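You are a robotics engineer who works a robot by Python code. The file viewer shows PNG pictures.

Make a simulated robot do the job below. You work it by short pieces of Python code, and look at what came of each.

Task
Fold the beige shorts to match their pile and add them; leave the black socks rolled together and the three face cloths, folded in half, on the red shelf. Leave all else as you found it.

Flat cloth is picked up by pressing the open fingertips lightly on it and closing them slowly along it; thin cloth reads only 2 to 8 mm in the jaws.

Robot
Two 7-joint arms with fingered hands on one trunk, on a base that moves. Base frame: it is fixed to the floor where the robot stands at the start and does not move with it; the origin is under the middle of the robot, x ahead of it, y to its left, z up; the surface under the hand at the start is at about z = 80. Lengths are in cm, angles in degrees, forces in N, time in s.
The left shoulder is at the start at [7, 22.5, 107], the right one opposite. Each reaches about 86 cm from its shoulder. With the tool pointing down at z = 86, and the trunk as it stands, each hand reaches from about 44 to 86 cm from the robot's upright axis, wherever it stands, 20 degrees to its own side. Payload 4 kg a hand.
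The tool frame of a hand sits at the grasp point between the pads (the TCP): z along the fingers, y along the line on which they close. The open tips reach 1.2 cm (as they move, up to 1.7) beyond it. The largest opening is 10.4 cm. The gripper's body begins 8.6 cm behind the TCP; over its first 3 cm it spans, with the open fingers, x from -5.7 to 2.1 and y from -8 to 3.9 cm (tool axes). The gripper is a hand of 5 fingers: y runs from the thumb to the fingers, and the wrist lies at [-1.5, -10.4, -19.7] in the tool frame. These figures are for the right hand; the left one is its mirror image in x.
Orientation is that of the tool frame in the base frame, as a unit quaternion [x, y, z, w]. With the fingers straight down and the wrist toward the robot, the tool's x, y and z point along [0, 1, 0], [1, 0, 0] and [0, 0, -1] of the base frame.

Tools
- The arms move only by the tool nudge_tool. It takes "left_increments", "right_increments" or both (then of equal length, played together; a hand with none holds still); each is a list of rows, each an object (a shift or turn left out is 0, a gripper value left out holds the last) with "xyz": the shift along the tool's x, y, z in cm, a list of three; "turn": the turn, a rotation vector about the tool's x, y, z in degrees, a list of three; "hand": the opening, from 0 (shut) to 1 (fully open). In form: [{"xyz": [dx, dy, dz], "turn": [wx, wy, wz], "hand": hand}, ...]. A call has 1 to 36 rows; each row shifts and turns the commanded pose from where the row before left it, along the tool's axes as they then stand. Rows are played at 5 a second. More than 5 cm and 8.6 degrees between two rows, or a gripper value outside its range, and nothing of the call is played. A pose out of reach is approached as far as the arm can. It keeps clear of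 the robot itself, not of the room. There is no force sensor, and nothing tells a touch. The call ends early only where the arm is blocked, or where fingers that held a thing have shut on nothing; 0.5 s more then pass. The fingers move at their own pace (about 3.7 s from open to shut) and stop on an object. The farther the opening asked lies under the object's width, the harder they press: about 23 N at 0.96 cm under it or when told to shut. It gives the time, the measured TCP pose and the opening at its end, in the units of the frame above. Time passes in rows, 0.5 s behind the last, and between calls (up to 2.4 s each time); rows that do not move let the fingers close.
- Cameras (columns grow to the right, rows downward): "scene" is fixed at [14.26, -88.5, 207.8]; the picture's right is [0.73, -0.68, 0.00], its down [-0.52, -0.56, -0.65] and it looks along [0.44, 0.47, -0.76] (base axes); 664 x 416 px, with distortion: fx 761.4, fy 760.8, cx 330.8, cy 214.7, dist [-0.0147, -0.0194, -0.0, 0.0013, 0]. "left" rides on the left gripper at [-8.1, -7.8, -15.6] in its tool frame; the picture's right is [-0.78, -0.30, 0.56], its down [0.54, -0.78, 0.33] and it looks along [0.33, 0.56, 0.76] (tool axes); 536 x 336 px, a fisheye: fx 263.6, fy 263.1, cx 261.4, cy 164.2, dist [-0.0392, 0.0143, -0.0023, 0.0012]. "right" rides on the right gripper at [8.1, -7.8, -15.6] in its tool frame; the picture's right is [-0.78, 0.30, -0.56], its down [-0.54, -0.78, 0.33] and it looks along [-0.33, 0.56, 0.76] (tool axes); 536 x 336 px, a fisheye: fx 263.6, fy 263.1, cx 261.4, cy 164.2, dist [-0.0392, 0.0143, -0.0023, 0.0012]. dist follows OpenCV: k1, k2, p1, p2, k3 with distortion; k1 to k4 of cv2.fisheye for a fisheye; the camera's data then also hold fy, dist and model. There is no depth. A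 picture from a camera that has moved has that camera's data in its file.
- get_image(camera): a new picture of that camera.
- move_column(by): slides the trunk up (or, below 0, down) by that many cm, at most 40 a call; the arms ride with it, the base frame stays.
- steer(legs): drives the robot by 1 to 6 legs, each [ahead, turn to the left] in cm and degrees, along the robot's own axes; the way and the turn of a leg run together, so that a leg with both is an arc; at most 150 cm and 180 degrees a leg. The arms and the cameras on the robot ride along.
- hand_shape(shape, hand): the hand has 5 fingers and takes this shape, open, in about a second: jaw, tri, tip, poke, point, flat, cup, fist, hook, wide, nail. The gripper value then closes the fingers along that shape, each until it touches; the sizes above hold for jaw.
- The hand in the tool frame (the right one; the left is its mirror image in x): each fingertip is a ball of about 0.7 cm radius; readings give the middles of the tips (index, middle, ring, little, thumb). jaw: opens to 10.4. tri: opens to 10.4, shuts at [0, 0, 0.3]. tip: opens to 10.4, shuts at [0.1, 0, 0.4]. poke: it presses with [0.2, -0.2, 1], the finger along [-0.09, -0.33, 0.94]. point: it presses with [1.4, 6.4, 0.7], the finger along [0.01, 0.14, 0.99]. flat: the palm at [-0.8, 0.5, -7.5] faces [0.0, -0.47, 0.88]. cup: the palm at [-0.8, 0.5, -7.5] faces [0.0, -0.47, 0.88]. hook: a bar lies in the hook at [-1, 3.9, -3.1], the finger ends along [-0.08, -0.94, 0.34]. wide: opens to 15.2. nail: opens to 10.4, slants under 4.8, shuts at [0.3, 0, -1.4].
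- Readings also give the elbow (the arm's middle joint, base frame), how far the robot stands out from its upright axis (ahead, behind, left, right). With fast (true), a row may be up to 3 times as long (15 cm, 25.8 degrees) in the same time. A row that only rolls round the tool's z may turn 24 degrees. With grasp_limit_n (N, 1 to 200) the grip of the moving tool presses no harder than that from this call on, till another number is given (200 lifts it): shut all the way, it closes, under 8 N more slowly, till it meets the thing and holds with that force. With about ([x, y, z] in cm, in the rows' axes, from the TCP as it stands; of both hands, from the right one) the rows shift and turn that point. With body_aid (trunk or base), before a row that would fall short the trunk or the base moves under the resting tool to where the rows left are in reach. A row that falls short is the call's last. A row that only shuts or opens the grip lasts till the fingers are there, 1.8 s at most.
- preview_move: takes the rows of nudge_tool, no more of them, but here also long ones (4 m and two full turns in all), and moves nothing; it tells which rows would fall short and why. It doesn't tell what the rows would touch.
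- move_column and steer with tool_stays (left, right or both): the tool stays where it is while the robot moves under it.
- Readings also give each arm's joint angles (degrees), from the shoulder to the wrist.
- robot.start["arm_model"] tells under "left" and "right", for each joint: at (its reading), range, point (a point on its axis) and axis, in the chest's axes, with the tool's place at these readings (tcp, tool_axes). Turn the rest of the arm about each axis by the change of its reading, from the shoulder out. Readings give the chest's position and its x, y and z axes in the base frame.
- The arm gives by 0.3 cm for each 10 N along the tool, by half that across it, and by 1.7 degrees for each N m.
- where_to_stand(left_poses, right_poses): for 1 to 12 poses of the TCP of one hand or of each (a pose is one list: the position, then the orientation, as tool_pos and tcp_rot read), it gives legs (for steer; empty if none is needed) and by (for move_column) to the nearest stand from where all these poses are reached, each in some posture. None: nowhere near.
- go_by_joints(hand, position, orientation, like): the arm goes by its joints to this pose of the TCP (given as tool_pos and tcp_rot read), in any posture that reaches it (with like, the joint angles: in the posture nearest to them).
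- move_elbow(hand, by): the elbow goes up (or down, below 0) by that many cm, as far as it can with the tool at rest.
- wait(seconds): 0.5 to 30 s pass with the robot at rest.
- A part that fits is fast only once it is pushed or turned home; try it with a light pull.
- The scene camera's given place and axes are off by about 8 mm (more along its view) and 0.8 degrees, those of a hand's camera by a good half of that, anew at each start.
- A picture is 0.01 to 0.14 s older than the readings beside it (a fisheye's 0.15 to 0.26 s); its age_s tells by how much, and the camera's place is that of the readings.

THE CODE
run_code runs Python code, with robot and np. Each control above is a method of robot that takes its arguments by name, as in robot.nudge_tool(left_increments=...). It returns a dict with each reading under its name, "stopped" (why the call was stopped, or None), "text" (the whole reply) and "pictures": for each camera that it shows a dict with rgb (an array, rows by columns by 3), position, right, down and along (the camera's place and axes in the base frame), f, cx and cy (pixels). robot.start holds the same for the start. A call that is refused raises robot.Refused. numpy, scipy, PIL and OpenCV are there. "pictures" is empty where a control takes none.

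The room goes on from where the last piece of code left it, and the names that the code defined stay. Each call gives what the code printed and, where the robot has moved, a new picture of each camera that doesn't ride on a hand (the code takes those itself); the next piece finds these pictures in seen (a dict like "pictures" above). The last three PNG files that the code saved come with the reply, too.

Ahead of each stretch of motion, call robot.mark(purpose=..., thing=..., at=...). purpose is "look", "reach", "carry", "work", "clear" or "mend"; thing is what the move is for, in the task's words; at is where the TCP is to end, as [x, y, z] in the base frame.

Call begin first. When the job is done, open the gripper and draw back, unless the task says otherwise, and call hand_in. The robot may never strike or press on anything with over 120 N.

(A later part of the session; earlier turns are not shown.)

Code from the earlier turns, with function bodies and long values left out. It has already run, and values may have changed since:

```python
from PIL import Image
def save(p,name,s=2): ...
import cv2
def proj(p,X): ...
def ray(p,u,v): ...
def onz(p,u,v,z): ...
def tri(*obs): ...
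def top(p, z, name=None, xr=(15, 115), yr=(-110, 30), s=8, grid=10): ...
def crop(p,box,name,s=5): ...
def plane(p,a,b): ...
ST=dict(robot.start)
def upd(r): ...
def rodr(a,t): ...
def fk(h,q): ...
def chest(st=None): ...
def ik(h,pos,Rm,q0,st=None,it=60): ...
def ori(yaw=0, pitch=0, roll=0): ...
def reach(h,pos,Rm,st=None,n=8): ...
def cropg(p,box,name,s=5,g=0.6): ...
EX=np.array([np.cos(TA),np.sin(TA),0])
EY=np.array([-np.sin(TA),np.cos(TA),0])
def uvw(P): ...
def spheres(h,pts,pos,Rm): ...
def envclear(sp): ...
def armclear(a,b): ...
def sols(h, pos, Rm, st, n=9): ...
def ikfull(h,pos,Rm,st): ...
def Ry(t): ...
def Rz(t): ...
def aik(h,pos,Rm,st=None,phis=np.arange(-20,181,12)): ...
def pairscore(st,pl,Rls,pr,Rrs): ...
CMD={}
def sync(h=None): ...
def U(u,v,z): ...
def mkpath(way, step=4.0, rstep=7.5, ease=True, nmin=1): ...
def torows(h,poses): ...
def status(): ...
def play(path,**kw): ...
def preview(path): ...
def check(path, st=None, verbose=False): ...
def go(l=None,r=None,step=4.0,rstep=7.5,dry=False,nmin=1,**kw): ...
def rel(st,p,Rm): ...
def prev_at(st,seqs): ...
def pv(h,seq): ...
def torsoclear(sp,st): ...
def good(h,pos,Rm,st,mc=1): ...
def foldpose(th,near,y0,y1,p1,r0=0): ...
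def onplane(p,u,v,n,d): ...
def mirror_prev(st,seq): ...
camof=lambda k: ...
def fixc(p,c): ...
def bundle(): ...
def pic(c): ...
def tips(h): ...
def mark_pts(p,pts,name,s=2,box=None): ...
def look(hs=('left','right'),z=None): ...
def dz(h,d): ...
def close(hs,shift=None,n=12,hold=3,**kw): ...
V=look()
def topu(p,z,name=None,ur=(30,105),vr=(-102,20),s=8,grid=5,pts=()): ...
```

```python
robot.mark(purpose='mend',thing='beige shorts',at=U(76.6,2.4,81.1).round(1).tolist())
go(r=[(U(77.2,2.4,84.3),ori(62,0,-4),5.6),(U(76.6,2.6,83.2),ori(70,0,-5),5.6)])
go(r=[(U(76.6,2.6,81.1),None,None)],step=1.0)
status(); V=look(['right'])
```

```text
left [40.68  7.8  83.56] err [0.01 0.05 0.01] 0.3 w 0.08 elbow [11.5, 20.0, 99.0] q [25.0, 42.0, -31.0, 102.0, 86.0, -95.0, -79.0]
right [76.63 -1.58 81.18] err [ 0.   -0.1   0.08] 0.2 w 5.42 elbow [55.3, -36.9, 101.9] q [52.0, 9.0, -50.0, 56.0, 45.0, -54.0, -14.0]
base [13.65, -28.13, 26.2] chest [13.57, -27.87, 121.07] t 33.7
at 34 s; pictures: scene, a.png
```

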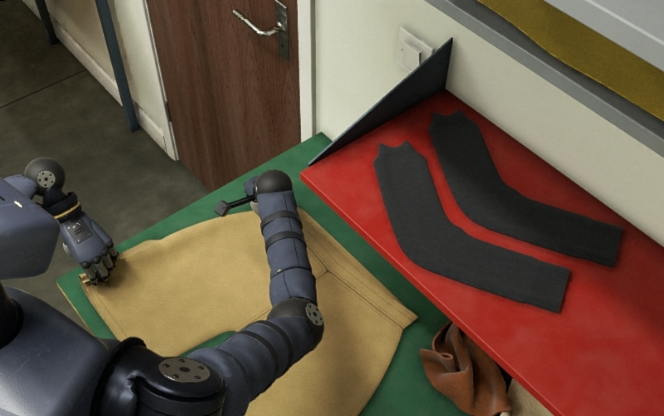

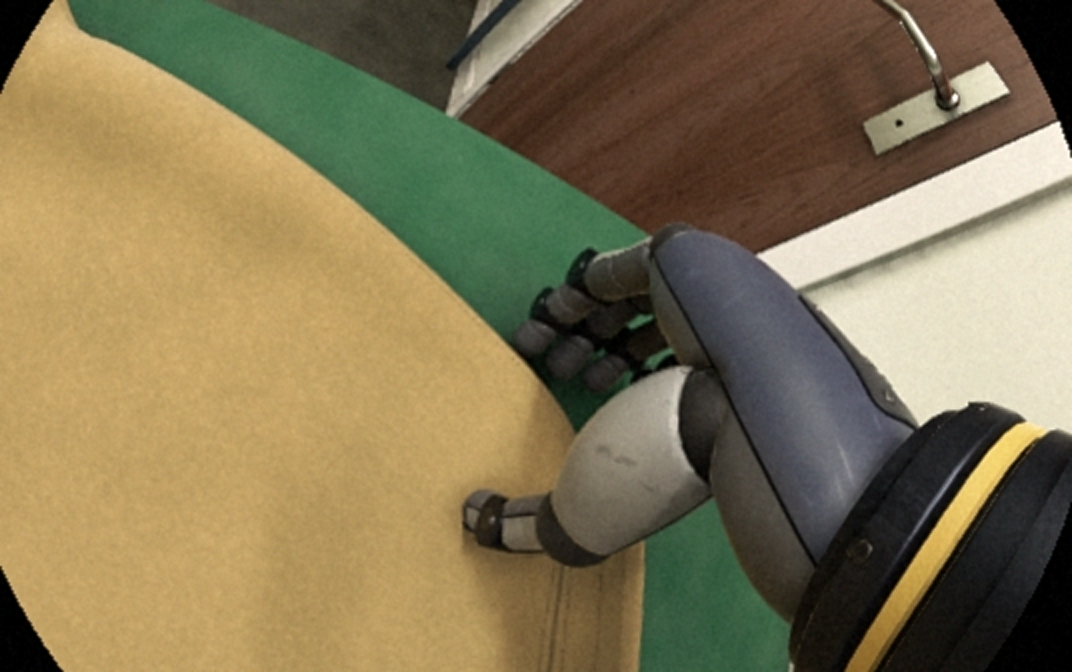

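```python
close(['right'],{'right':-1.5*CMD['right'][1][:,1]+[0,0,-0.08]},n=13)
status(); print(ST['right_fingertips']); V=look(['right'])
```

```text
left [40.65  7.8  83.56] err [-0.02  0.05  0.01] 0.3 w 0.08 elbow [11.5, 19.9, 99.0] q [25.0, 42.0, -31.0, 102.0, 86.0, -95.0, -79.0]
right [76.04 -2.97 81.09] err [-0.08 -0.08  0.07] 0.2 w 0.62 elbow [55.5, -38.8, 101.4] q [50.0, 13.0, -51.0, 61.0, 46.0, -54.0, -12.0]
base [13.65, -28.14, 26.2] chest [13.52, -27.87, 121.1] t 37.4
[[0.42, 1.14, 0.41], [-1.23, 0.91, 0.32], [-2.64, 0.59, -0.04], [-4.35, 0.77, -1.17], [0.01, -0.21, 0.02]]
at 37 s; pictures: scene, a.png
```

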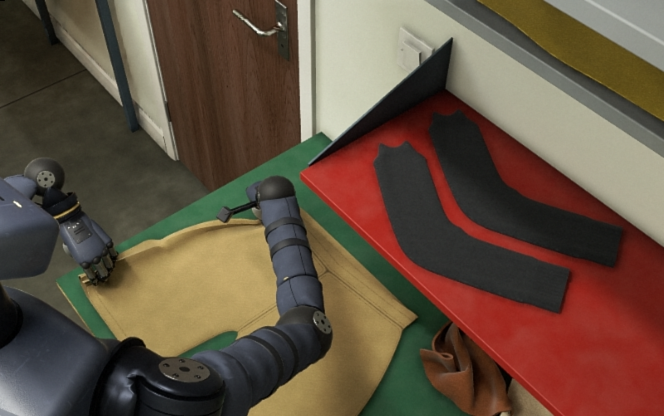

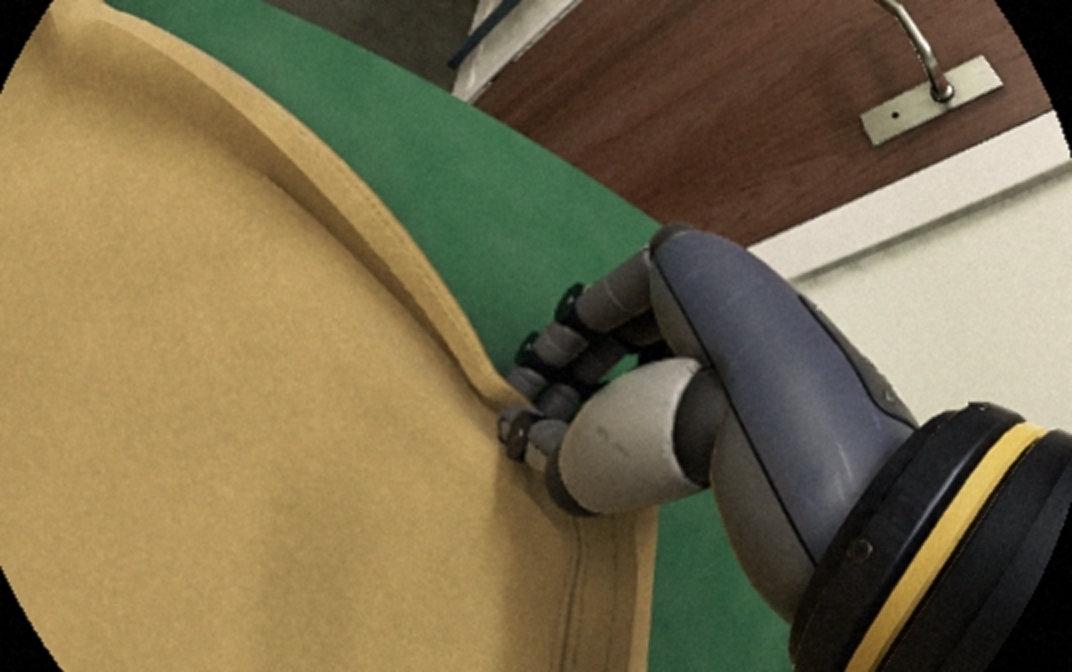

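```python
def foldway(ths,pl=15):
    l=[];r=[]
    for th in ths:
        f=th/180; t=np.radians(th)
        l.append((U(40.2-0.7*f,-16.3+25.8*np.cos(t),83+15*np.sin(t)),ori(-90+3*f,pl*min(1,1.5*f)),0))
        r.append((U(76.1-0.3*f,-16.9+17.6*np.cos(t),82.3+10*np.sin(t)),ori(70+18*f,25*min(1,1.6*f),-5-15*min(1,3*f)),0))
    return l,r
for pl in (10,22):
    p=go(*foldway([20,40,60,90,120,140,160,180],pl),step=3,dry=True)
```

```text
(23, {'left': (6.1, 'table', 22), 'right': (3.0, 'red', 5), 'arms': (14.1, 18)}, {'left': [24.0, -4.0, 91.0], 'right': [43.0, -71.0, 106.0]})
every row is in reach
left fingertips at the last pose, as now bent (base frame): [[36.9, -45.2, 82.7], [38.4, -44.8, 82.7], [39.9, -44.2, 83.0], [41.4, -44.0, 84.2], [37.3, -44.2, 83.1]]
right fingertips at the last pose, as now bent (base frame): [[73.6, -37.2, 82.4], [75.1, -37.8, 82.8], [76.3, -38.5, 83.4], [77.4, -39.0, 85.0], [73.8, -38.7, 82.3]]
(23, {'left': (5.1, 'table', 22), 'right': (3.0, 'red', 5), 'arms': (15.7, 17)}, {'left': [19.0, -4.0, 89.0], 'right': [43.0, -71.0, 106.0]})
every row is in reach
left fingertips at the last pose, as now bent (base frame): [[36.9, -45.3, 82.9], [38.4, -44.9, 82.9], [39.9, -44.2, 83.1], [41.4, -43.7, 84.3], [37.3, -44.2, 83.2]]
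right fingertips at the last pose, as now bent (base frame): [[73.6, -37.2, 82.4], [75.1, -37.8, 82.8], [76.3, -38.5, 83.4], [77.4, -39.0, 85.0], [73.8, -38.7, 82.3]]
at 37 s; pictures: scene
```

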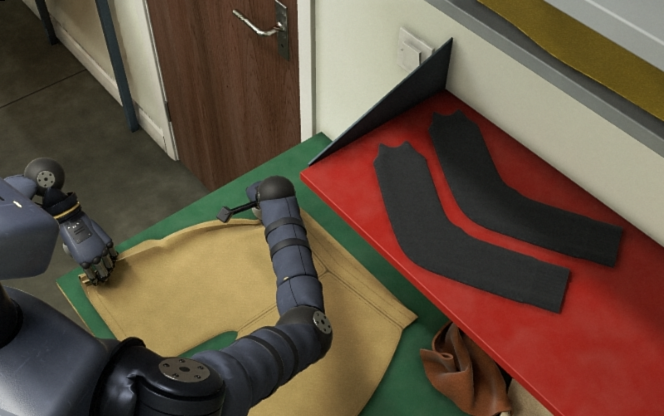

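```python
def foldway(ths,pl=8):
    l=[];r=[]
    for th in ths:
        f=th/180; t=np.radians(th)
        l.append((U(40.2-0.7*f,-16.3+25.8*np.cos(t),83+15*np.sin(t)),ori(-90+3*f,pl*min(1,1.5*f)),0))
        r.append((U(76.1-0.3*f,-16.9+17.6*np.cos(t),82.3+9*np.sin(t)),ori(70+18*f,25*min(1,2*f),-5-20*min(1,4*f)),0))
    return l,r
p=mkpath(dict(zip(('left','right'),foldway([20,40,60,90,120,145]))),step=2.6); print(check(p))
robot.mark(purpose='work',thing='beige shorts',at=U(39.5,-42,83).round(1).tolist())
play(p); status(); V=look()
```

```text
(23, {'left': (7.4, 'table', 0), 'right': (5.1, 'table', 0), 'arms': (14.2, 21)}, {'left': [28.0, -2.0, 93.0], 'right': [50.0, -71.0, 118.0]})
left [ 37.52 -39.44  91.56] err [-0.07  0.05 -0.04] 0.6 w 0.04 elbow [31.8, 1.1, 96.9] q [42.0, -4.0, -82.0, 115.0, 54.0, -73.0, -8.0]
right [ 73.96 -35.5   87.49] err [-0.12 -0.19  0.03] 0.3 w 0.31 elbow [49.6, -71.3, 118.5] q [74.0, 81.0, -113.0, 105.0, 47.0, 14.0, 0.0]
base [13.65, -28.14, 26.2] chest [13.58, -27.9, 121.07] t 42.6
at 43 s; pictures: scene, a.png, b.png
```

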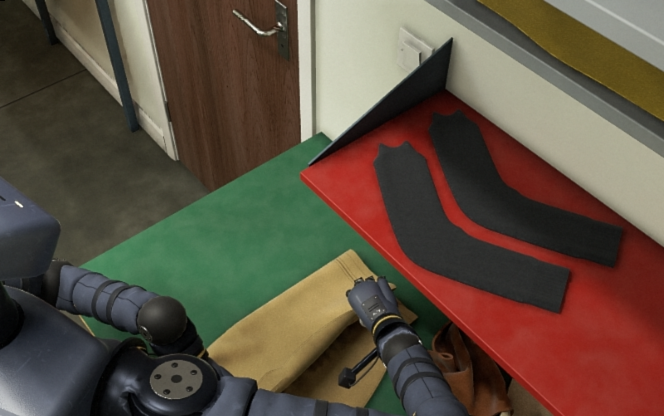

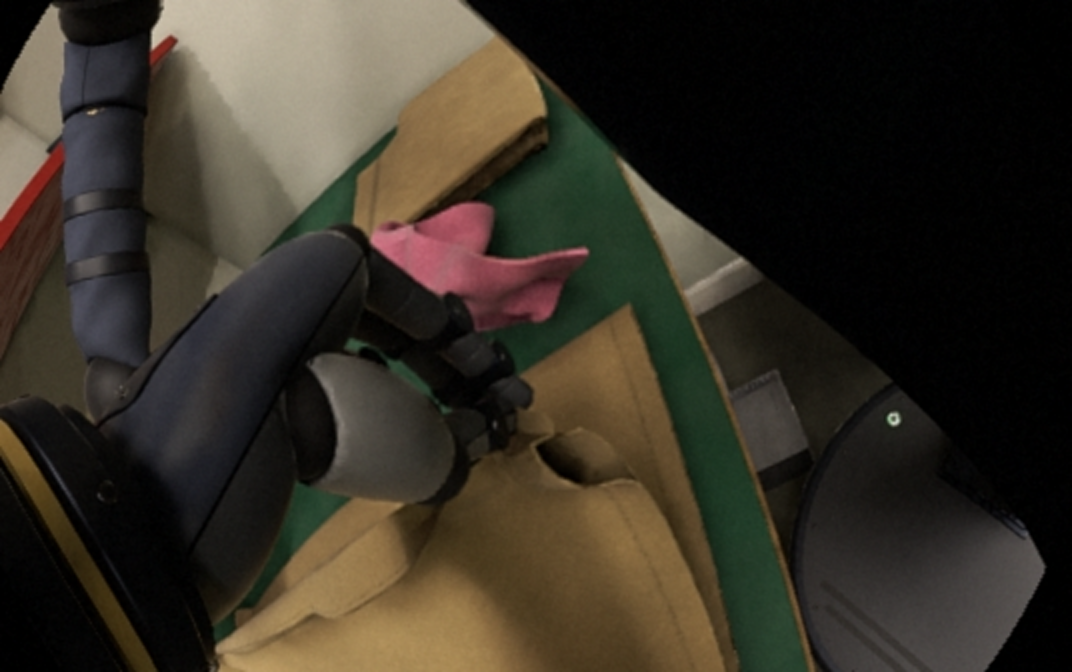

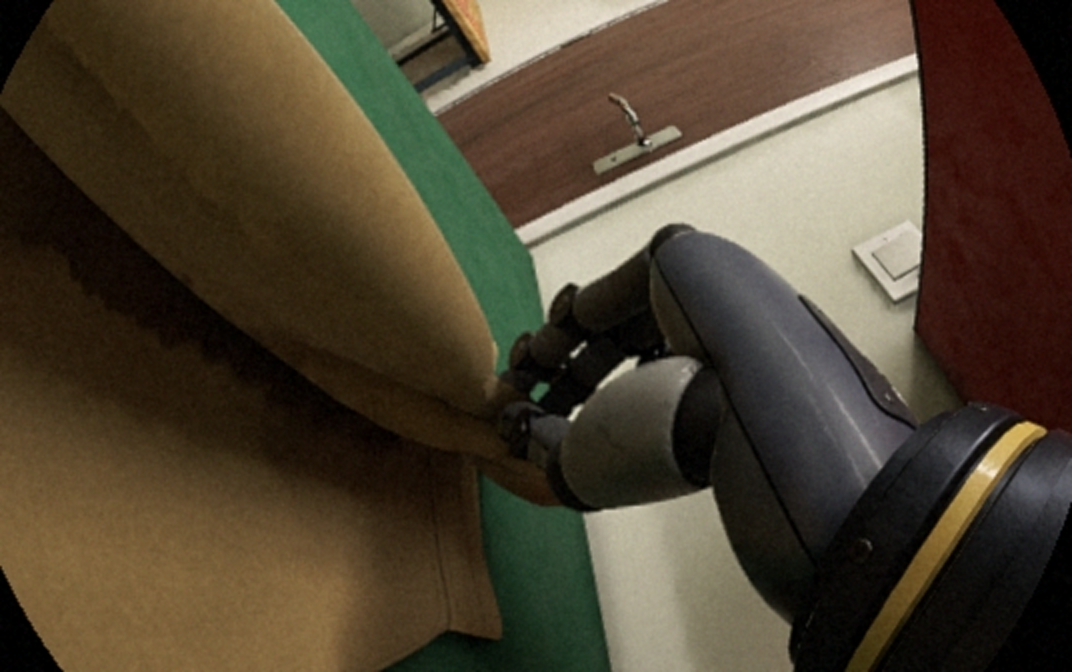

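```python
Sn=pic('scene'); crop(Sn,(180,220,460,416),'a.png',4)
a=topu(Sn,81,None,(30,92),(-55,-5),11); b=topu(V['left'],80.5,None,(30,92),(-55,-5),11)
Image.fromarray(np.hstack([a,b])).save('b.png')
print(uvw(onz(V['left'],632/2,304/2,80.5)),uvw(onz(V['right'],501/2,639/2,81)),uvw(onz(V['right'],449/2,631/2,80.5)))
```

```text
[ 36.68093339 -47.93714249  80.5       ] [ 84.88047782 -37.07677659  81.        ] [ 81.1528864  -37.13013459  80.5       ]
at 43 s; pictures: a.png, b.png
```

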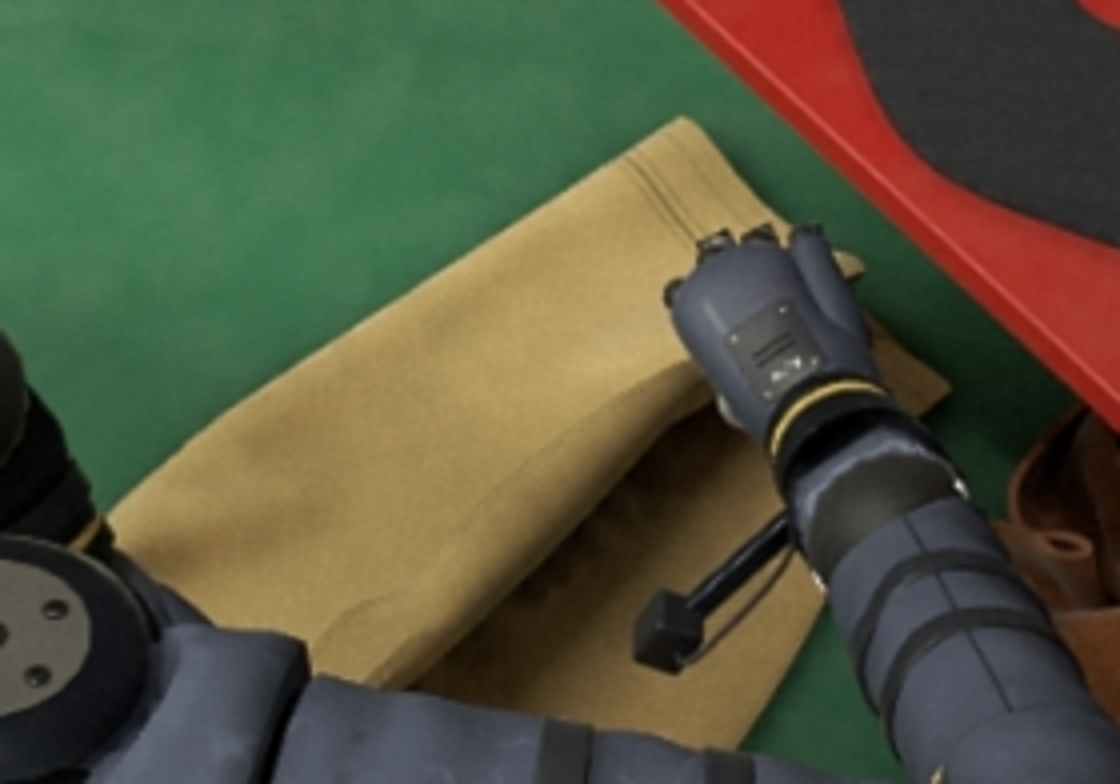

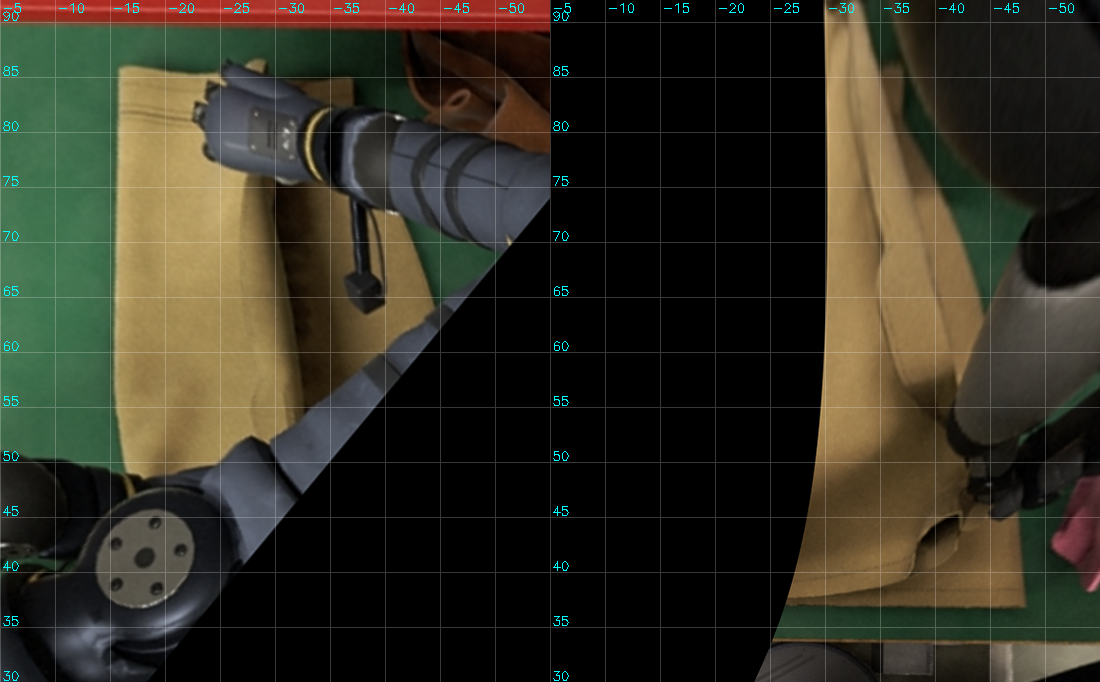

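```python
l=[(U(39.2,-43.3,88.5),ori(-87,6),0),(U(39.2,-44.3,86),ori(-87,3),0),(U(39.2,-43.6,83),ori(-87,0),0)]
r_=[(U(75.8,-35.5,86.5),ori(88,30,-20),0),(U(75.8,-37,85),ori(92,30,-15),0),(U(75.8,-36.6,82.8),ori(95,30,-12),0)]
p=go(l,r_,step=1.5,dry=True)
```

```text
(10, {'left': (5.8, 'table', 9), 'right': (3.8, 'red', 8), 'arms': (11.5, 6)}, {'left': [31.0, -6.0, 96.0], 'right': [53.0, -68.0, 118.0]})
left hand would fall short: row 9 (row 9: the arm would meet the robot's body; short by 0.7 cm and 1.0 degrees; another posture of the arm reaches the last pose; with body_aid the robot looks for a place from which the rows are in reach)
left fingertips at the last pose, as now bent (base frame): [[36.3, -46.5, 82.5], [38.0, -46.3, 82.6], [39.5, -45.6, 82.9], [41.1, -45.7, 84.2], [37.0, -45.9, 83.1]]
right fingertips at the last pose, as now bent (base frame): [[73.0, -39.5, 82.9], [74.9, -39.7, 83.1], [76.3, -40.4, 83.5], [77.7, -40.8, 84.9], [73.7, -40.8, 82.8]]
at 43 s; pictures: scene
```

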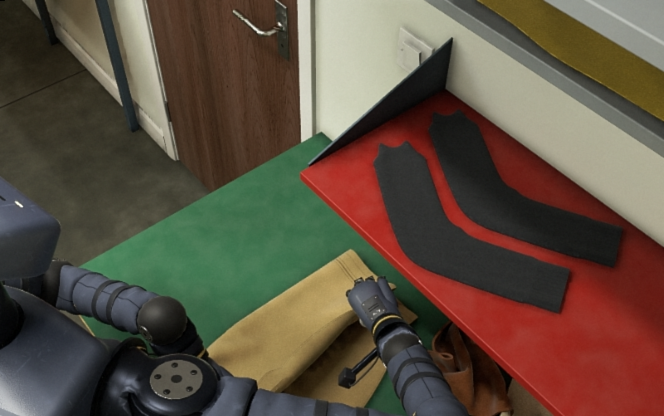

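```python
l=[(U(39.4,-43.3,88.5),ori(-87,10),0),(U(39.4,-44.3,86),ori(-87,12),0),(U(39.4,-43.8,83),ori(-87,12),0)]
r_=[(U(75.8,-35.5,86.5),ori(88,30,-23),0),(U(75.8,-37,85),ori(90,30,-20),0),(U(75.8,-36.6,82.8),ori(92,30,-18),0)]
p=mkpath({'left':l,'right':r_},step=1.5); t=preview(p); print(check(p),t[:200])
if t.startswith('every'):
    play(p); status(); V=look()
```

```text
(10, {'left': (6.0, 'table', 9), 'right': (3.7, 'table', 9), 'arms': (13.6, 4)}, {'left': [29.0, -2.0, 94.0], 'right': [52.0, -69.0, 118.0]}) every row is in reach
left fingertips at the last pose, as now bent (base frame): [[36.5, -46.8, 82.7], [38.2, -46.5, 82.7], [39.7, -45.8, 82.9], [41.2, -45.7, 84.2], [37.1, -46.1, 83.1]]
right finger
left [ 36.93 -45.75  82.95] err [-0.08  0.08 -0.05] 0.3 w 0.04 elbow [29.2, -2.1, 94.2] q [34.0, -7.0, -92.0, 101.0, 46.0, -56.0, -13.0]
right [ 73.66 -40.8   82.8 ] err [-0.09 -0.22  0.  ] 0.2 w 0.31 elbow [51.5, -69.6, 117.5] q [75.0, 76.0, -124.0, 84.0, 26.0, 43.0, 23.0]
base [13.65, -28.14, 26.2] chest [13.58, -27.9, 121.01] t 45.6
at 46 s; pictures: scene, a.png, b.png
```

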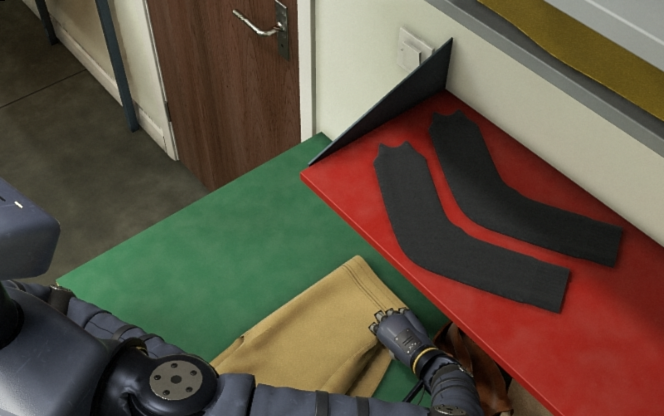

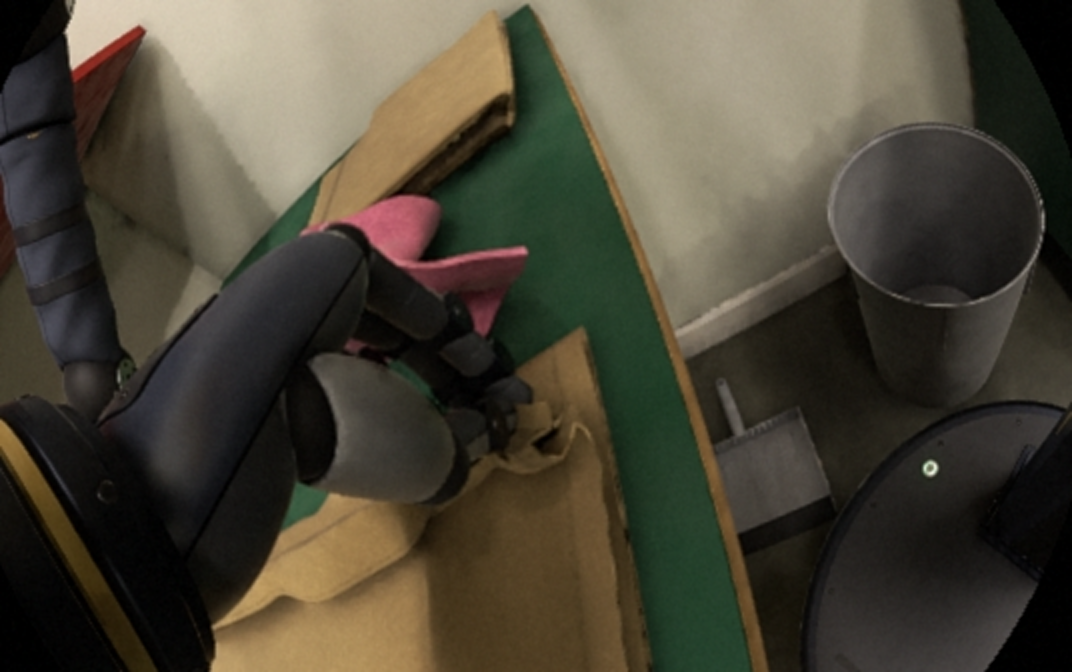

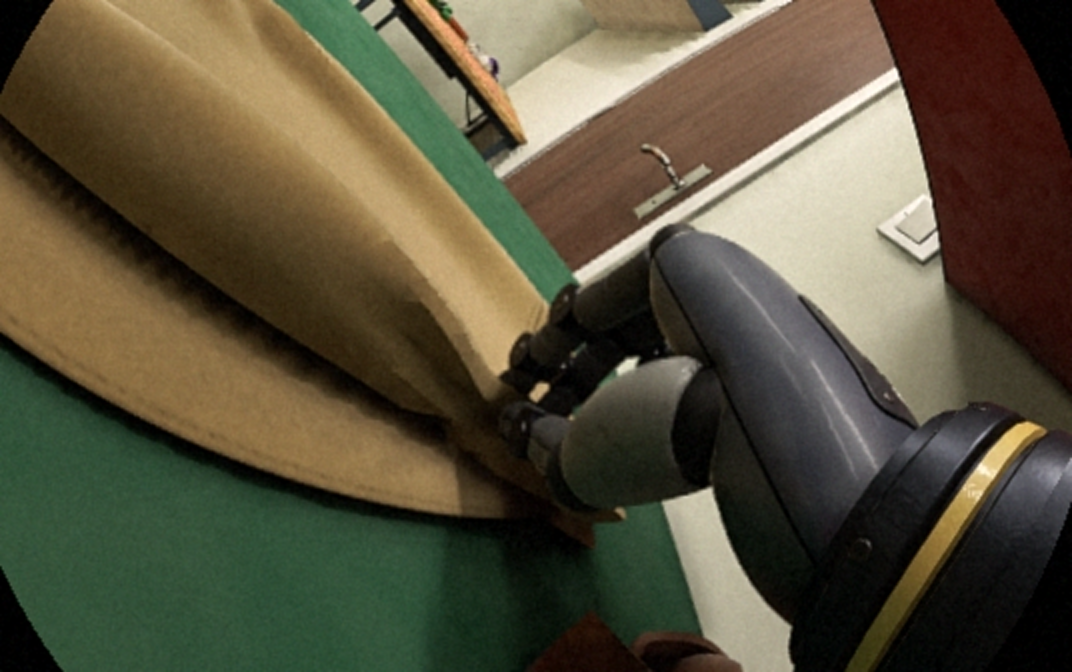

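```python
robot.mark(purpose='clear',thing='beige shorts',at=U(42,-45,92).round(1).tolist())
l=[(U(39.6,-44.6,82.8),ori(-87,14),2.5),(U(40,-47.8,82.6),ori(-87,20),2.5)]
r_=[(U(75.8,-37.6,82.7),ori(92,25,-18),2.5),(U(75.8,-41,82.2),ori(92,15,-18),2.5)]
p=mkpath({'left':l,'right':r_},step=0.7); t=preview(p); print(check(p),t[:200])
```

```text
(8, {'left': (4.9, 'table', 6), 'right': (3.9, 'table', 0), 'arms': (17.3, 0)}, {'left': [28.0, -4.0, 93.0], 'right': [50.0, -71.0, 119.0]}) every row is in reach
left fingertips at the last pose, as now bent (base frame): [[36.9, -50.9, 82.4], [38.6, -50.6, 82.4], [40.1, -49.8, 82.6], [41.6, -49.5, 83.8], [37.5, -50.0, 82.7]]
right finger
at 46 s; pictures: scene
```

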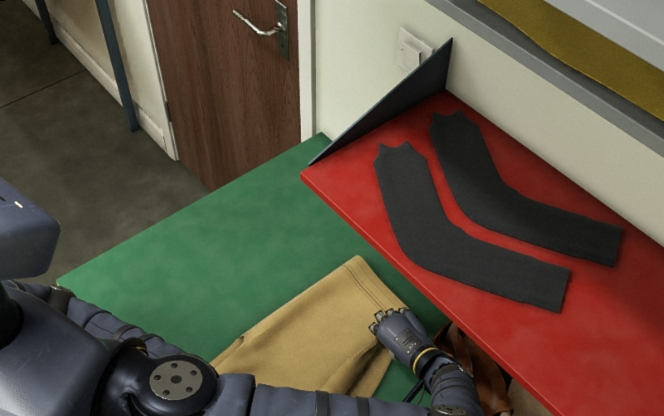

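```python
def opn(hs,w):
    return play({h:[(CMD[h][0],CMD[h][1],w/10.4)] for h in hs})
opn(['left','right'],2.5)
V=look()
```

```text
at 47 s; pictures: scene, a.png, b.png
```

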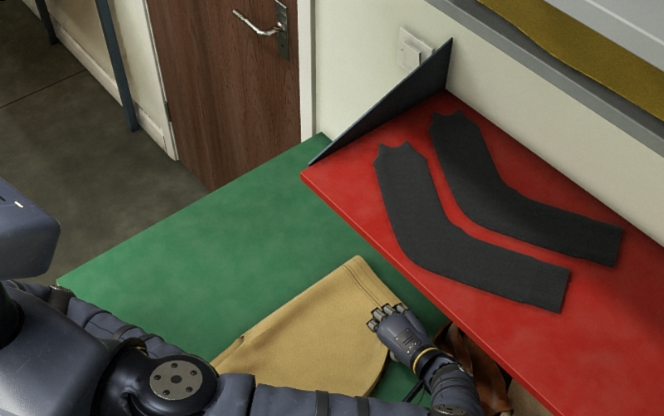

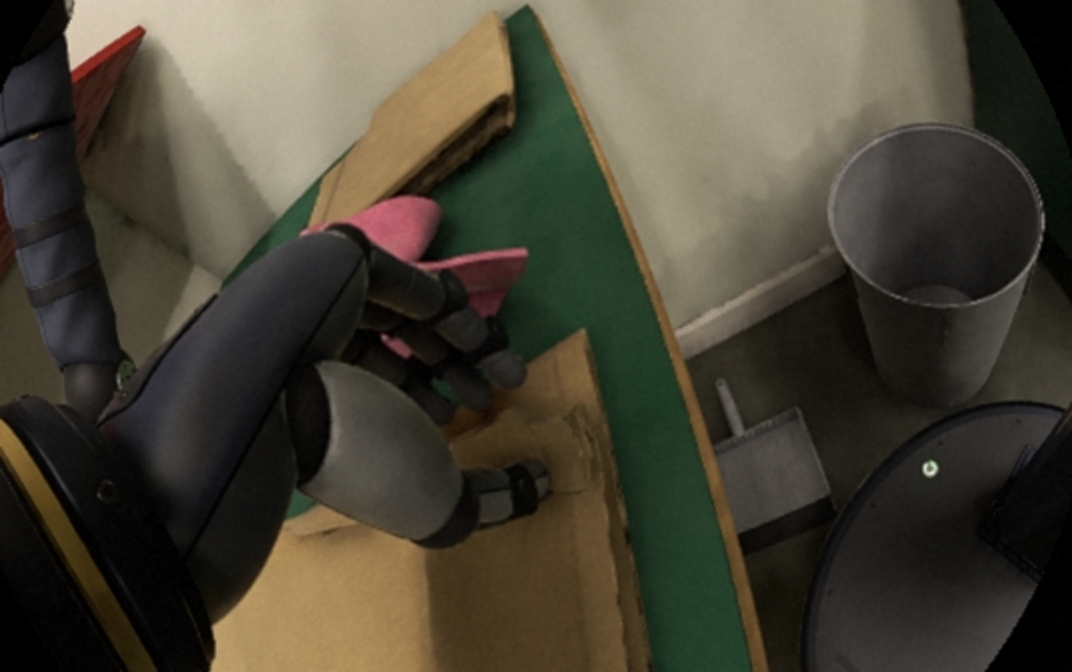

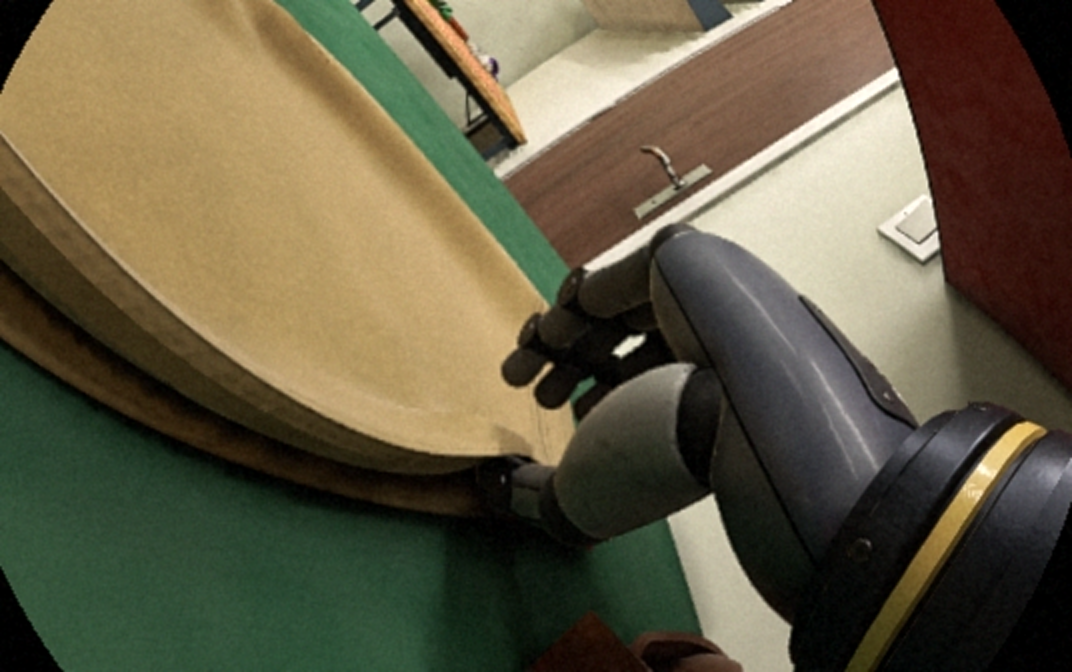

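```python
l=[(U(40,-44,87),ori(-87,12),3),(U(48,-33,90),ori(-88,6),4.5),(U(58.5,-19,89),ori(-90,0),5.5)]
r_=[(U(75.5,-40,83.5),ori(90,28,-18),3),(U(72,-43,88),ori(55,15,-10),4.5),(U(67,-44,89),ori(0,0,0),6)]
p=go(l,r_,dry=True)
st=(13.65,-28.14,-45,121)
for nm,pl,Rl,pr,Rr in [('grasp',U(58.5,-19,81.2),ori(-90),U(58.5,-43,81.2),ori(-75)),('lift',U(56,-19,112),ori(-90,0,15),U(56,-43,112),ori(-75,0,15)),('over',U(63,-70.5,110),ori(-85,0,28),U(63,-93,110),ori(-75,10,28)),('end',U(37.5,-70.5,85),ori(-85,0,0),U(37.5,-93,85),ori(-75,15,0))]:
    A=good('left',pl,Rl,st);B=good('right',pr,Rr,st)
    print(nm,len(A),len(B),[(a[0].round().tolist(),a[1][4,:3].round().tolist()) for a in A[len(A)//2:][:1]],[(a[0].round().tolist(),a[1][4,:3].round().tolist(),min(envclear(a[1]).values())) for a in B[len(B)//2:][:1]], max([armclear(a[1],b[1]) for a in A for b in B]+[-99]))
```

```text
(15, {'left': (7.7, 'table', 0), 'right': (4.0, 'table', 0), 'arms': (8.8, 7)}, {'left': [35.0, 8.0, 104.0], 'right': [43.0, -75.0, 122.0]})
every row is in reach
left fingertips at the last pose, as now bent (base frame): [[56.7, -24.0, 88.6], [58.4, -24.0, 88.6], [60.1, -24.0, 89.0], [61.6, -24.2, 90.2], [57.4, -19.9, 88.7]]
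right fingertips at the last pose, as now bent (base frame): [[66.5, -47.0, 88.6], [66.5, -48.7, 88.6], [66.5, -50.3, 89.0], [66.7, -51.8, 90.2], [62.4, -47.6, 88.7]]
grasp 13 2 [([-61.0, 54.0, 31.0, 127.0, 80.0, -44.0, -44.0], [43.0, 13.0, 110.0])] [([54.0, -19.0, -92.0, 70.0, 22.0, -106.0, 116.0], [29.0, -57.0, 103.0], 4.0)] 10.00391685151854
lift 0 5 [] [([130.0, -12.0, -102.0, 99.0, 92.0, -85.0, 143.0], [26.0, -60.0, 141.0], 13.5)] -99
over 13 14 [([90.0, 14.0, -77.0, 85.0, 49.0, -81.0, 20.0], [62.0, -36.0, 121.0])] [([78.0, 25.0, -60.0, 66.0, 37.0, -64.0, 74.0], [15.0, -79.0, 116.0], 1.9)] 7.836014518472703
end 12 13 [([66.0, 2.0, -94.0, 91.0, 35.0, -65.0, 59.0], [55.0, -39.0, 108.0])] [([26.0, 40.0, -35.0, 99.0, 1.0, -74.0, 66.0], [-3.0, -73.0, 98.0], 3.5)] 4.078716969362372
at 47 s; pictures: scene
```

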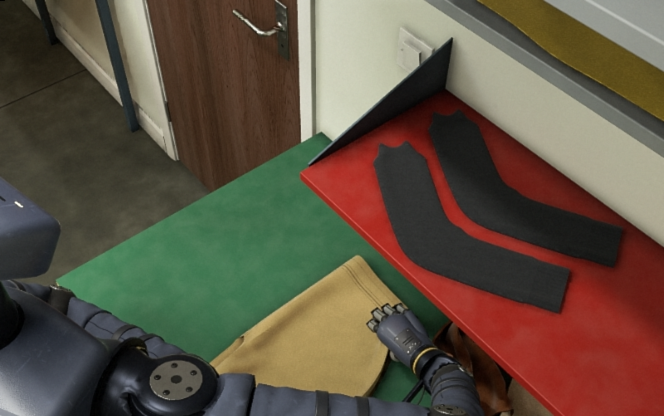

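```python
for hd in (0,-10,-20,-30):
  for cz in (121,128):
    st=(13.65,-28.14,hd,cz); out=[]
    for nm,pl,Rl,pr,Rr in [('grasp',U(58.5,-19,81.2),ori(-88),U(58.5,-43,81.2),ori(-68)),('lift',U(60,-24,100),ori(-80,0,15),U(60,-47,100),ori(-65,0,15)),('lift2',U(61,-32,113),ori(-75,5,25),U(61,-55,113),ori(-65,5,25))]:
        A=good('left',pl,Rl,st);B=good('right',pr,Rr,st)
        out.append((nm,len(A),len(B),round(max([armclear(a[1],b[1]) for a in A for b in B]+[-99]))))
    print(st,out)
l=[(U(40,-44,87),ori(-87,12),3),(U(48,-31,90),ori(-88,6),4.5),(U(58,-17,89),ori(-88,0),5.5)]
r_=[(U(75.5,-40,83.5),ori(90,28,-18),3),(U(72,-43,88),ori(55,15,-10),4.5),(U(67,-45,89),ori(-5,0,0),6)]
go(l,r_); status(); V=look()
```

```text
(13.65, -28.14, 0, 121) [('grasp', 13, 6, 9), ('lift', 12, 3, 10), ('lift2', 12, 0, -99)]
(13.65, -28.14, 0, 128) [('grasp', 14, 10, 9), ('lift', 13, 5, 10), ('lift2', 14, 0, -99)]
(13.65, -28.14, -10, 121) [('grasp', 12, 7, 9), ('lift', 9, 5, 10), ('lift2', 10, 4, 11)]
(13.65, -28.14, -10, 128) [('grasp', 13, 12, 9), ('lift', 12, 6, 10), ('lift2', 12, 4, 11)]
(13.65, -28.14, -20, 121) [('grasp', 11, 8, 9), ('lift', 10, 6, 10), ('lift2', 9, 6, 11)]
(13.65, -28.14, -20, 128) [('grasp', 13, 12, 9), ('lift', 12, 8, 10), ('lift2', 9, 6, 11)]
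(13.65, -28.14, -30, 121) [('grasp', 13, 9, 9), ('lift', 0, 7, -99), ('lift2', 0, 8, -99)]
(13.65, -28.14, -30, 128) [('grasp', 12, 12, 9), ('lift', 0, 10, -99), ('lift2', 0, 9, -99)]
left [ 56.99 -19.99  89.  ] err [-0.02  0.07  0.  ] 0.3 w 5.38 elbow [35.1, 11.3, 106.6] q [63.0, 9.0, -76.0, 85.0, 89.0, -69.0, -46.0]
right [ 64.46 -48.65  89.02] err [-0.05 -0.15  0.02] 0.3 w 5.89 elbow [43.2, -75.2, 122.0] q [54.0, 96.0, -86.0, 137.0, 27.0, -63.0, 95.0]
base [13.65, -28.14, 26.2] chest [13.57, -27.9, 121.07] t 51.0
at 51 s; pictures: scene, a.png, b.png
```

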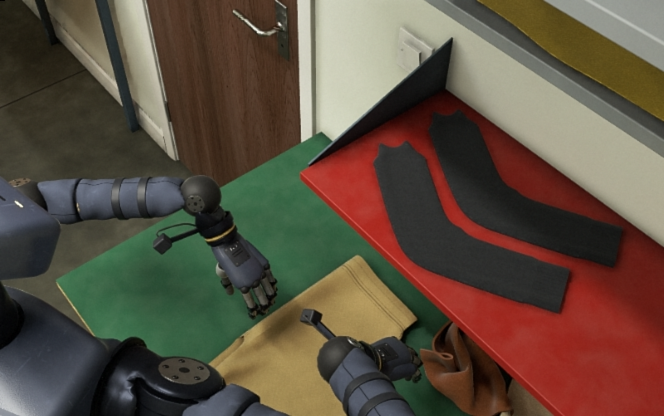

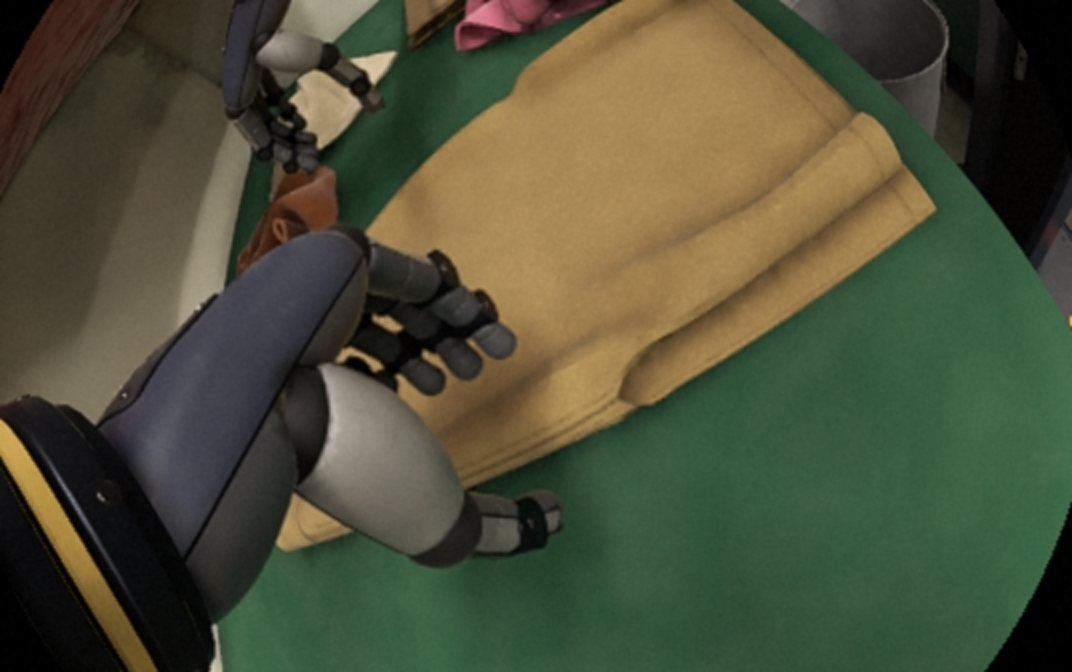

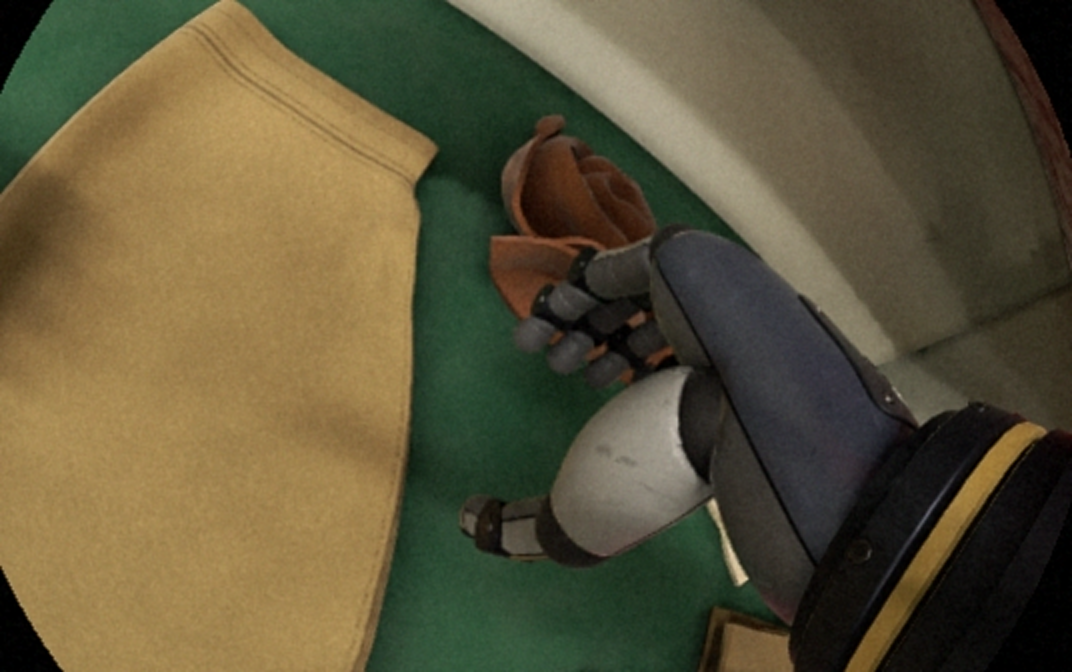

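```python
a=topu(V['left'],81,None,(30,92),(-55,-8),13); b=topu(V['right'],81,None,(30,92),(-55,-8),13)
Image.fromarray(np.hstack([a,b])).save('a.png'); crop(V['left'],(270,0,500,230),'b.png',4)
```

```text
at 51 s; pictures: a.png, b.png
```

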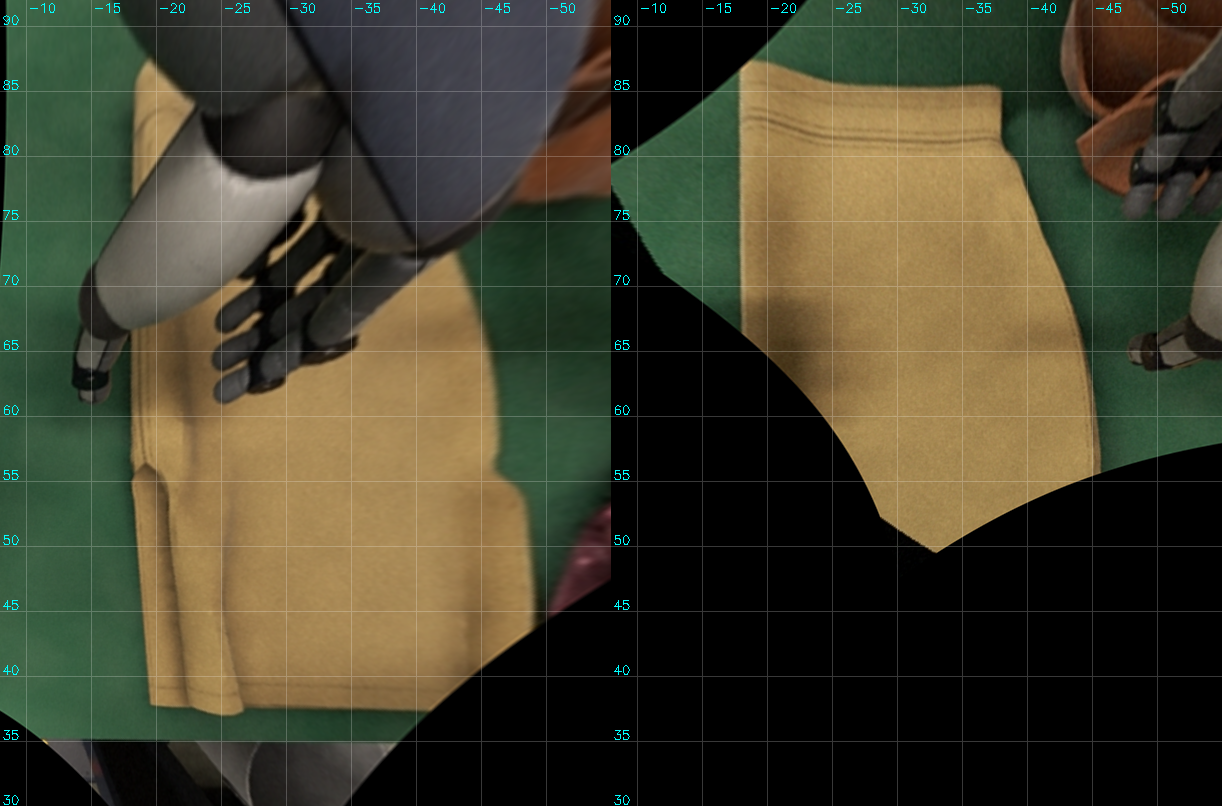

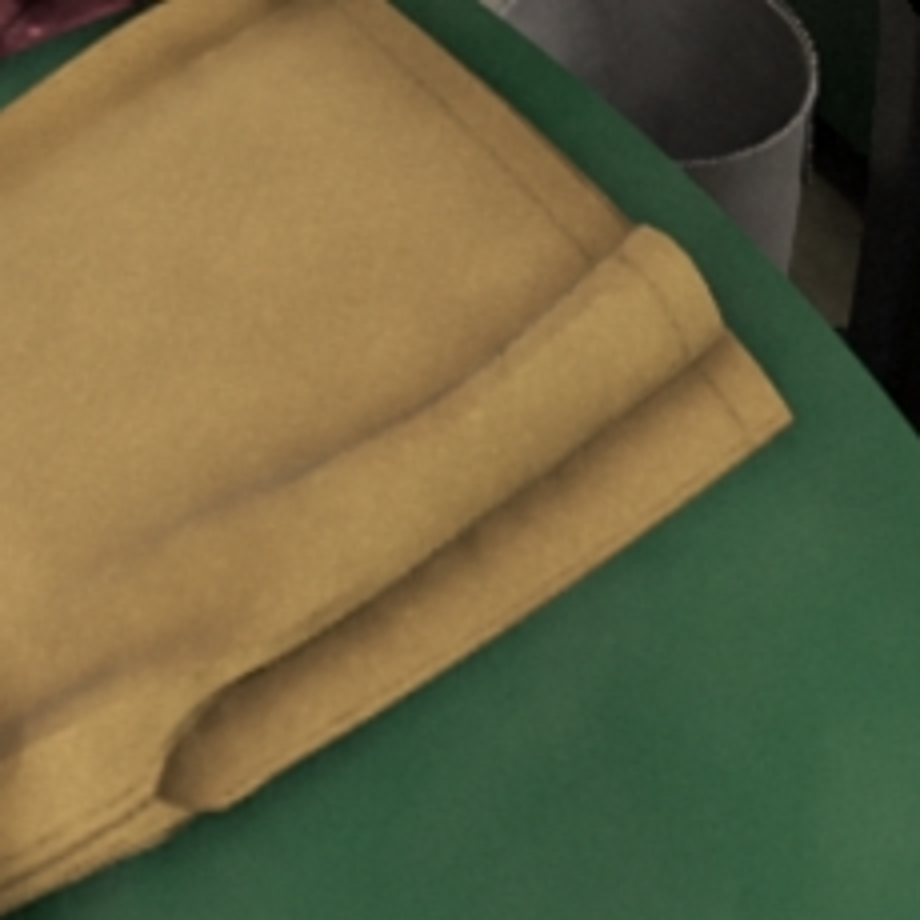

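```python
st=(13.65,-28.14,-18,126)
for q,sp,m in good('right',U(58.5,-43,81.2),ori(-68),st): print(q.round(),sp[4,:3].round())
print()
for q,sp,m in good('right',CMD['right'][0],CMD['right'][1],st): print(q.round(),sp[4,:3].round())
for hd in (-35,-45,-55):
  for cz in (121,126):
    st=(13.65,-28.14,hd,cz); out=[]
    for nm,pl,Rl,pr,Rr in [('over',U(63,-70.5,110),ori(-80,0,28),U(63,-93.5,110),ori(-68,10,28)),('end',U(37.5,-70.5,85),ori(-80,0,0),U(37.5,-93.5,85),ori(-68,10,0)),('end',U(37.5,-70.5,85),ori(-70,0,-10),U(37.5,-93.5,85),ori(-55,10,10))]:
        A=good('left',pl,Rl,st);B=good('right',pr,Rr,st)
        out.append((nm,len(A),len(B),round(max([armclear(a[1],b[1]) for a in A for b in B]+[-99]))))
    print(st,out)
```

```text
[  8. -13. -34.  92. -44. -99.  76.] [ 22. -46.  95.]
[  13.   -6.  -42.   92.  -34. -104.   83.] [ 23. -50.  95.]
[  19.   -0.  -50.   92.  -24. -109.   91.] [ 25. -54.  95.]
[  26.    4.  -59.   92.  -12. -111.  100.] [ 28. -57.  97.]
[  42.   11.  -78.   92.   11. -112.  119.] [ 33. -62. 102.]
[  50.   11.  -89.   92.   22. -109.  128.] [ 36. -64. 105.]
[  58.   11.  -99.   92.   33. -105.  136.] [ 38. -64. 109.]
[  67.    9. -109.   92.   42. -100.  144.] [ 41. -64. 112.]
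[  74.    6. -119.   92.   51.  -93.  150.] [ 43. -63. 116.]
[  81.    1. -128.   92.   59.  -86.  155.] [ 45. -61. 120.]
[  88.   -5. -136.   92.   67.  -78.  159.] [ 46. -58. 123.]
[  93.  -11. -144.   92.   74.  -70.  162.] [ 46. -55. 126.]

[ 15. -17. -12. 100. -12. -81.  -3.] [ 26. -45.  96.]
[ 17.  -8. -19. 100.  -6. -82.   6.] [ 26. -50.  95.]
[ 21.  -0. -27. 100.  -0. -83.  15.] [ 26. -55.  96.]
[ 25.   7. -35. 100.   6. -82.  25.] [ 27. -59.  97.]
[ 31.  14. -44. 100.  12. -81.  34.] [ 28. -64.  99.]
[ 38.  20. -55. 100.  18. -78.  44.] [ 30. -67. 102.]
[ 47.  24. -66. 100.  23. -75.  53.] [ 31. -70. 105.]
[ 56.  27. -78. 100.  28. -71.  62.] [ 33. -72. 109.]
[ 66.  28. -91. 100.  32. -66.  71.] [ 35. -73. 114.]
[  76.   27. -103.  100.   36.  -61.   79.] [ 37. -73. 118.]
[  85.   24. -115.  100.   38.  -55.   88.] [ 39. -72. 123.]
[  94.   19. -127.  100.   40.  -49.   97.] [ 41. -70. 127.]
[ 101.   14. -137.  100.   40.  -43.  107.] [ 42. -68. 130.]
(13.65, -28.14, -35, 121) [('over', 12, 0, -99), ('end', 9, 12, 5), ('end', 10, 12, 9)]
(13.65, -28.14, -35, 126) [('over', 12, 0, -99), ('end', 9, 12, 5), ('end', 9, 12, 9)]
(13.65, -28.14, -45, 121) [('over', 13, 0, -99), ('end', 12, 13, 5), ('end', 12, 12, 9)]
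(13.65, -28.14, -45, 126) [('over', 13, 0, -99), ('end', 12, 13, 5), ('end', 13, 13, 9)]
(13.65, -28.14, -55, 121) [('over', 11, 0, -99), ('end', 13, 14, 5), ('end', 13, 13, 9)]
(13.65, -28.14, -55, 126) [('over', 12, 0, -99), ('end', 13, 14, 5), ('end', 13, 13, 9)]
at 51 s; pictures: none, as the robot has not moved
```

```python
robot.mark(purpose='reach',thing='beige shorts',at=U(58.5,-43,81.2).round(1).tolist())
r=upd(robot.steer(legs=[[0,-44]],tool_stays='both')); print(r['stopped']); status()
r=upd(robot.move_column(by=4,tool_stays='both')); print(r['stopped']); status(); sync()
```

```text
None
left [ 56.97 -19.47  89.  ] err [-0.04  0.59  0.  ] 0.5 w 5.38 elbow [44.6, 18.5, 114.1] q [47.0, 74.0, -67.0, 124.0, 86.0, -47.0, -27.0]
right [ 64.67 -47.98  89.  ] err [0.16 0.52 0.  ] 0.6 w 5.89 elbow [35.5, -73.4, 109.8] q [67.0, 29.0, -84.0, 104.0, 36.0, -73.0, 66.0]
base [13.01, -27.86, -17.6] chest [13.58, -27.85, 121.05] t 57.7
None
left [ 56.97 -19.45  88.94] err [-0.04  0.61 -0.06] 0.5 w 5.38 elbow [44.7, 18.0, 116.5] q [43.0, 71.0, -69.0, 121.0, 83.0, -43.0, -30.0]
right [ 64.72 -47.93  88.98] err [ 0.21  0.57 -0.02] 0.6 w 5.89 elbow [35.0, -72.8, 111.9] q [64.0, 28.0, -86.0, 101.0, 32.0, -69.0, 67.0]
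base [13.01, -27.86, -17.5] chest [13.59, -27.87, 125.1] t 59.1
at 59 s; pictures: scene
```

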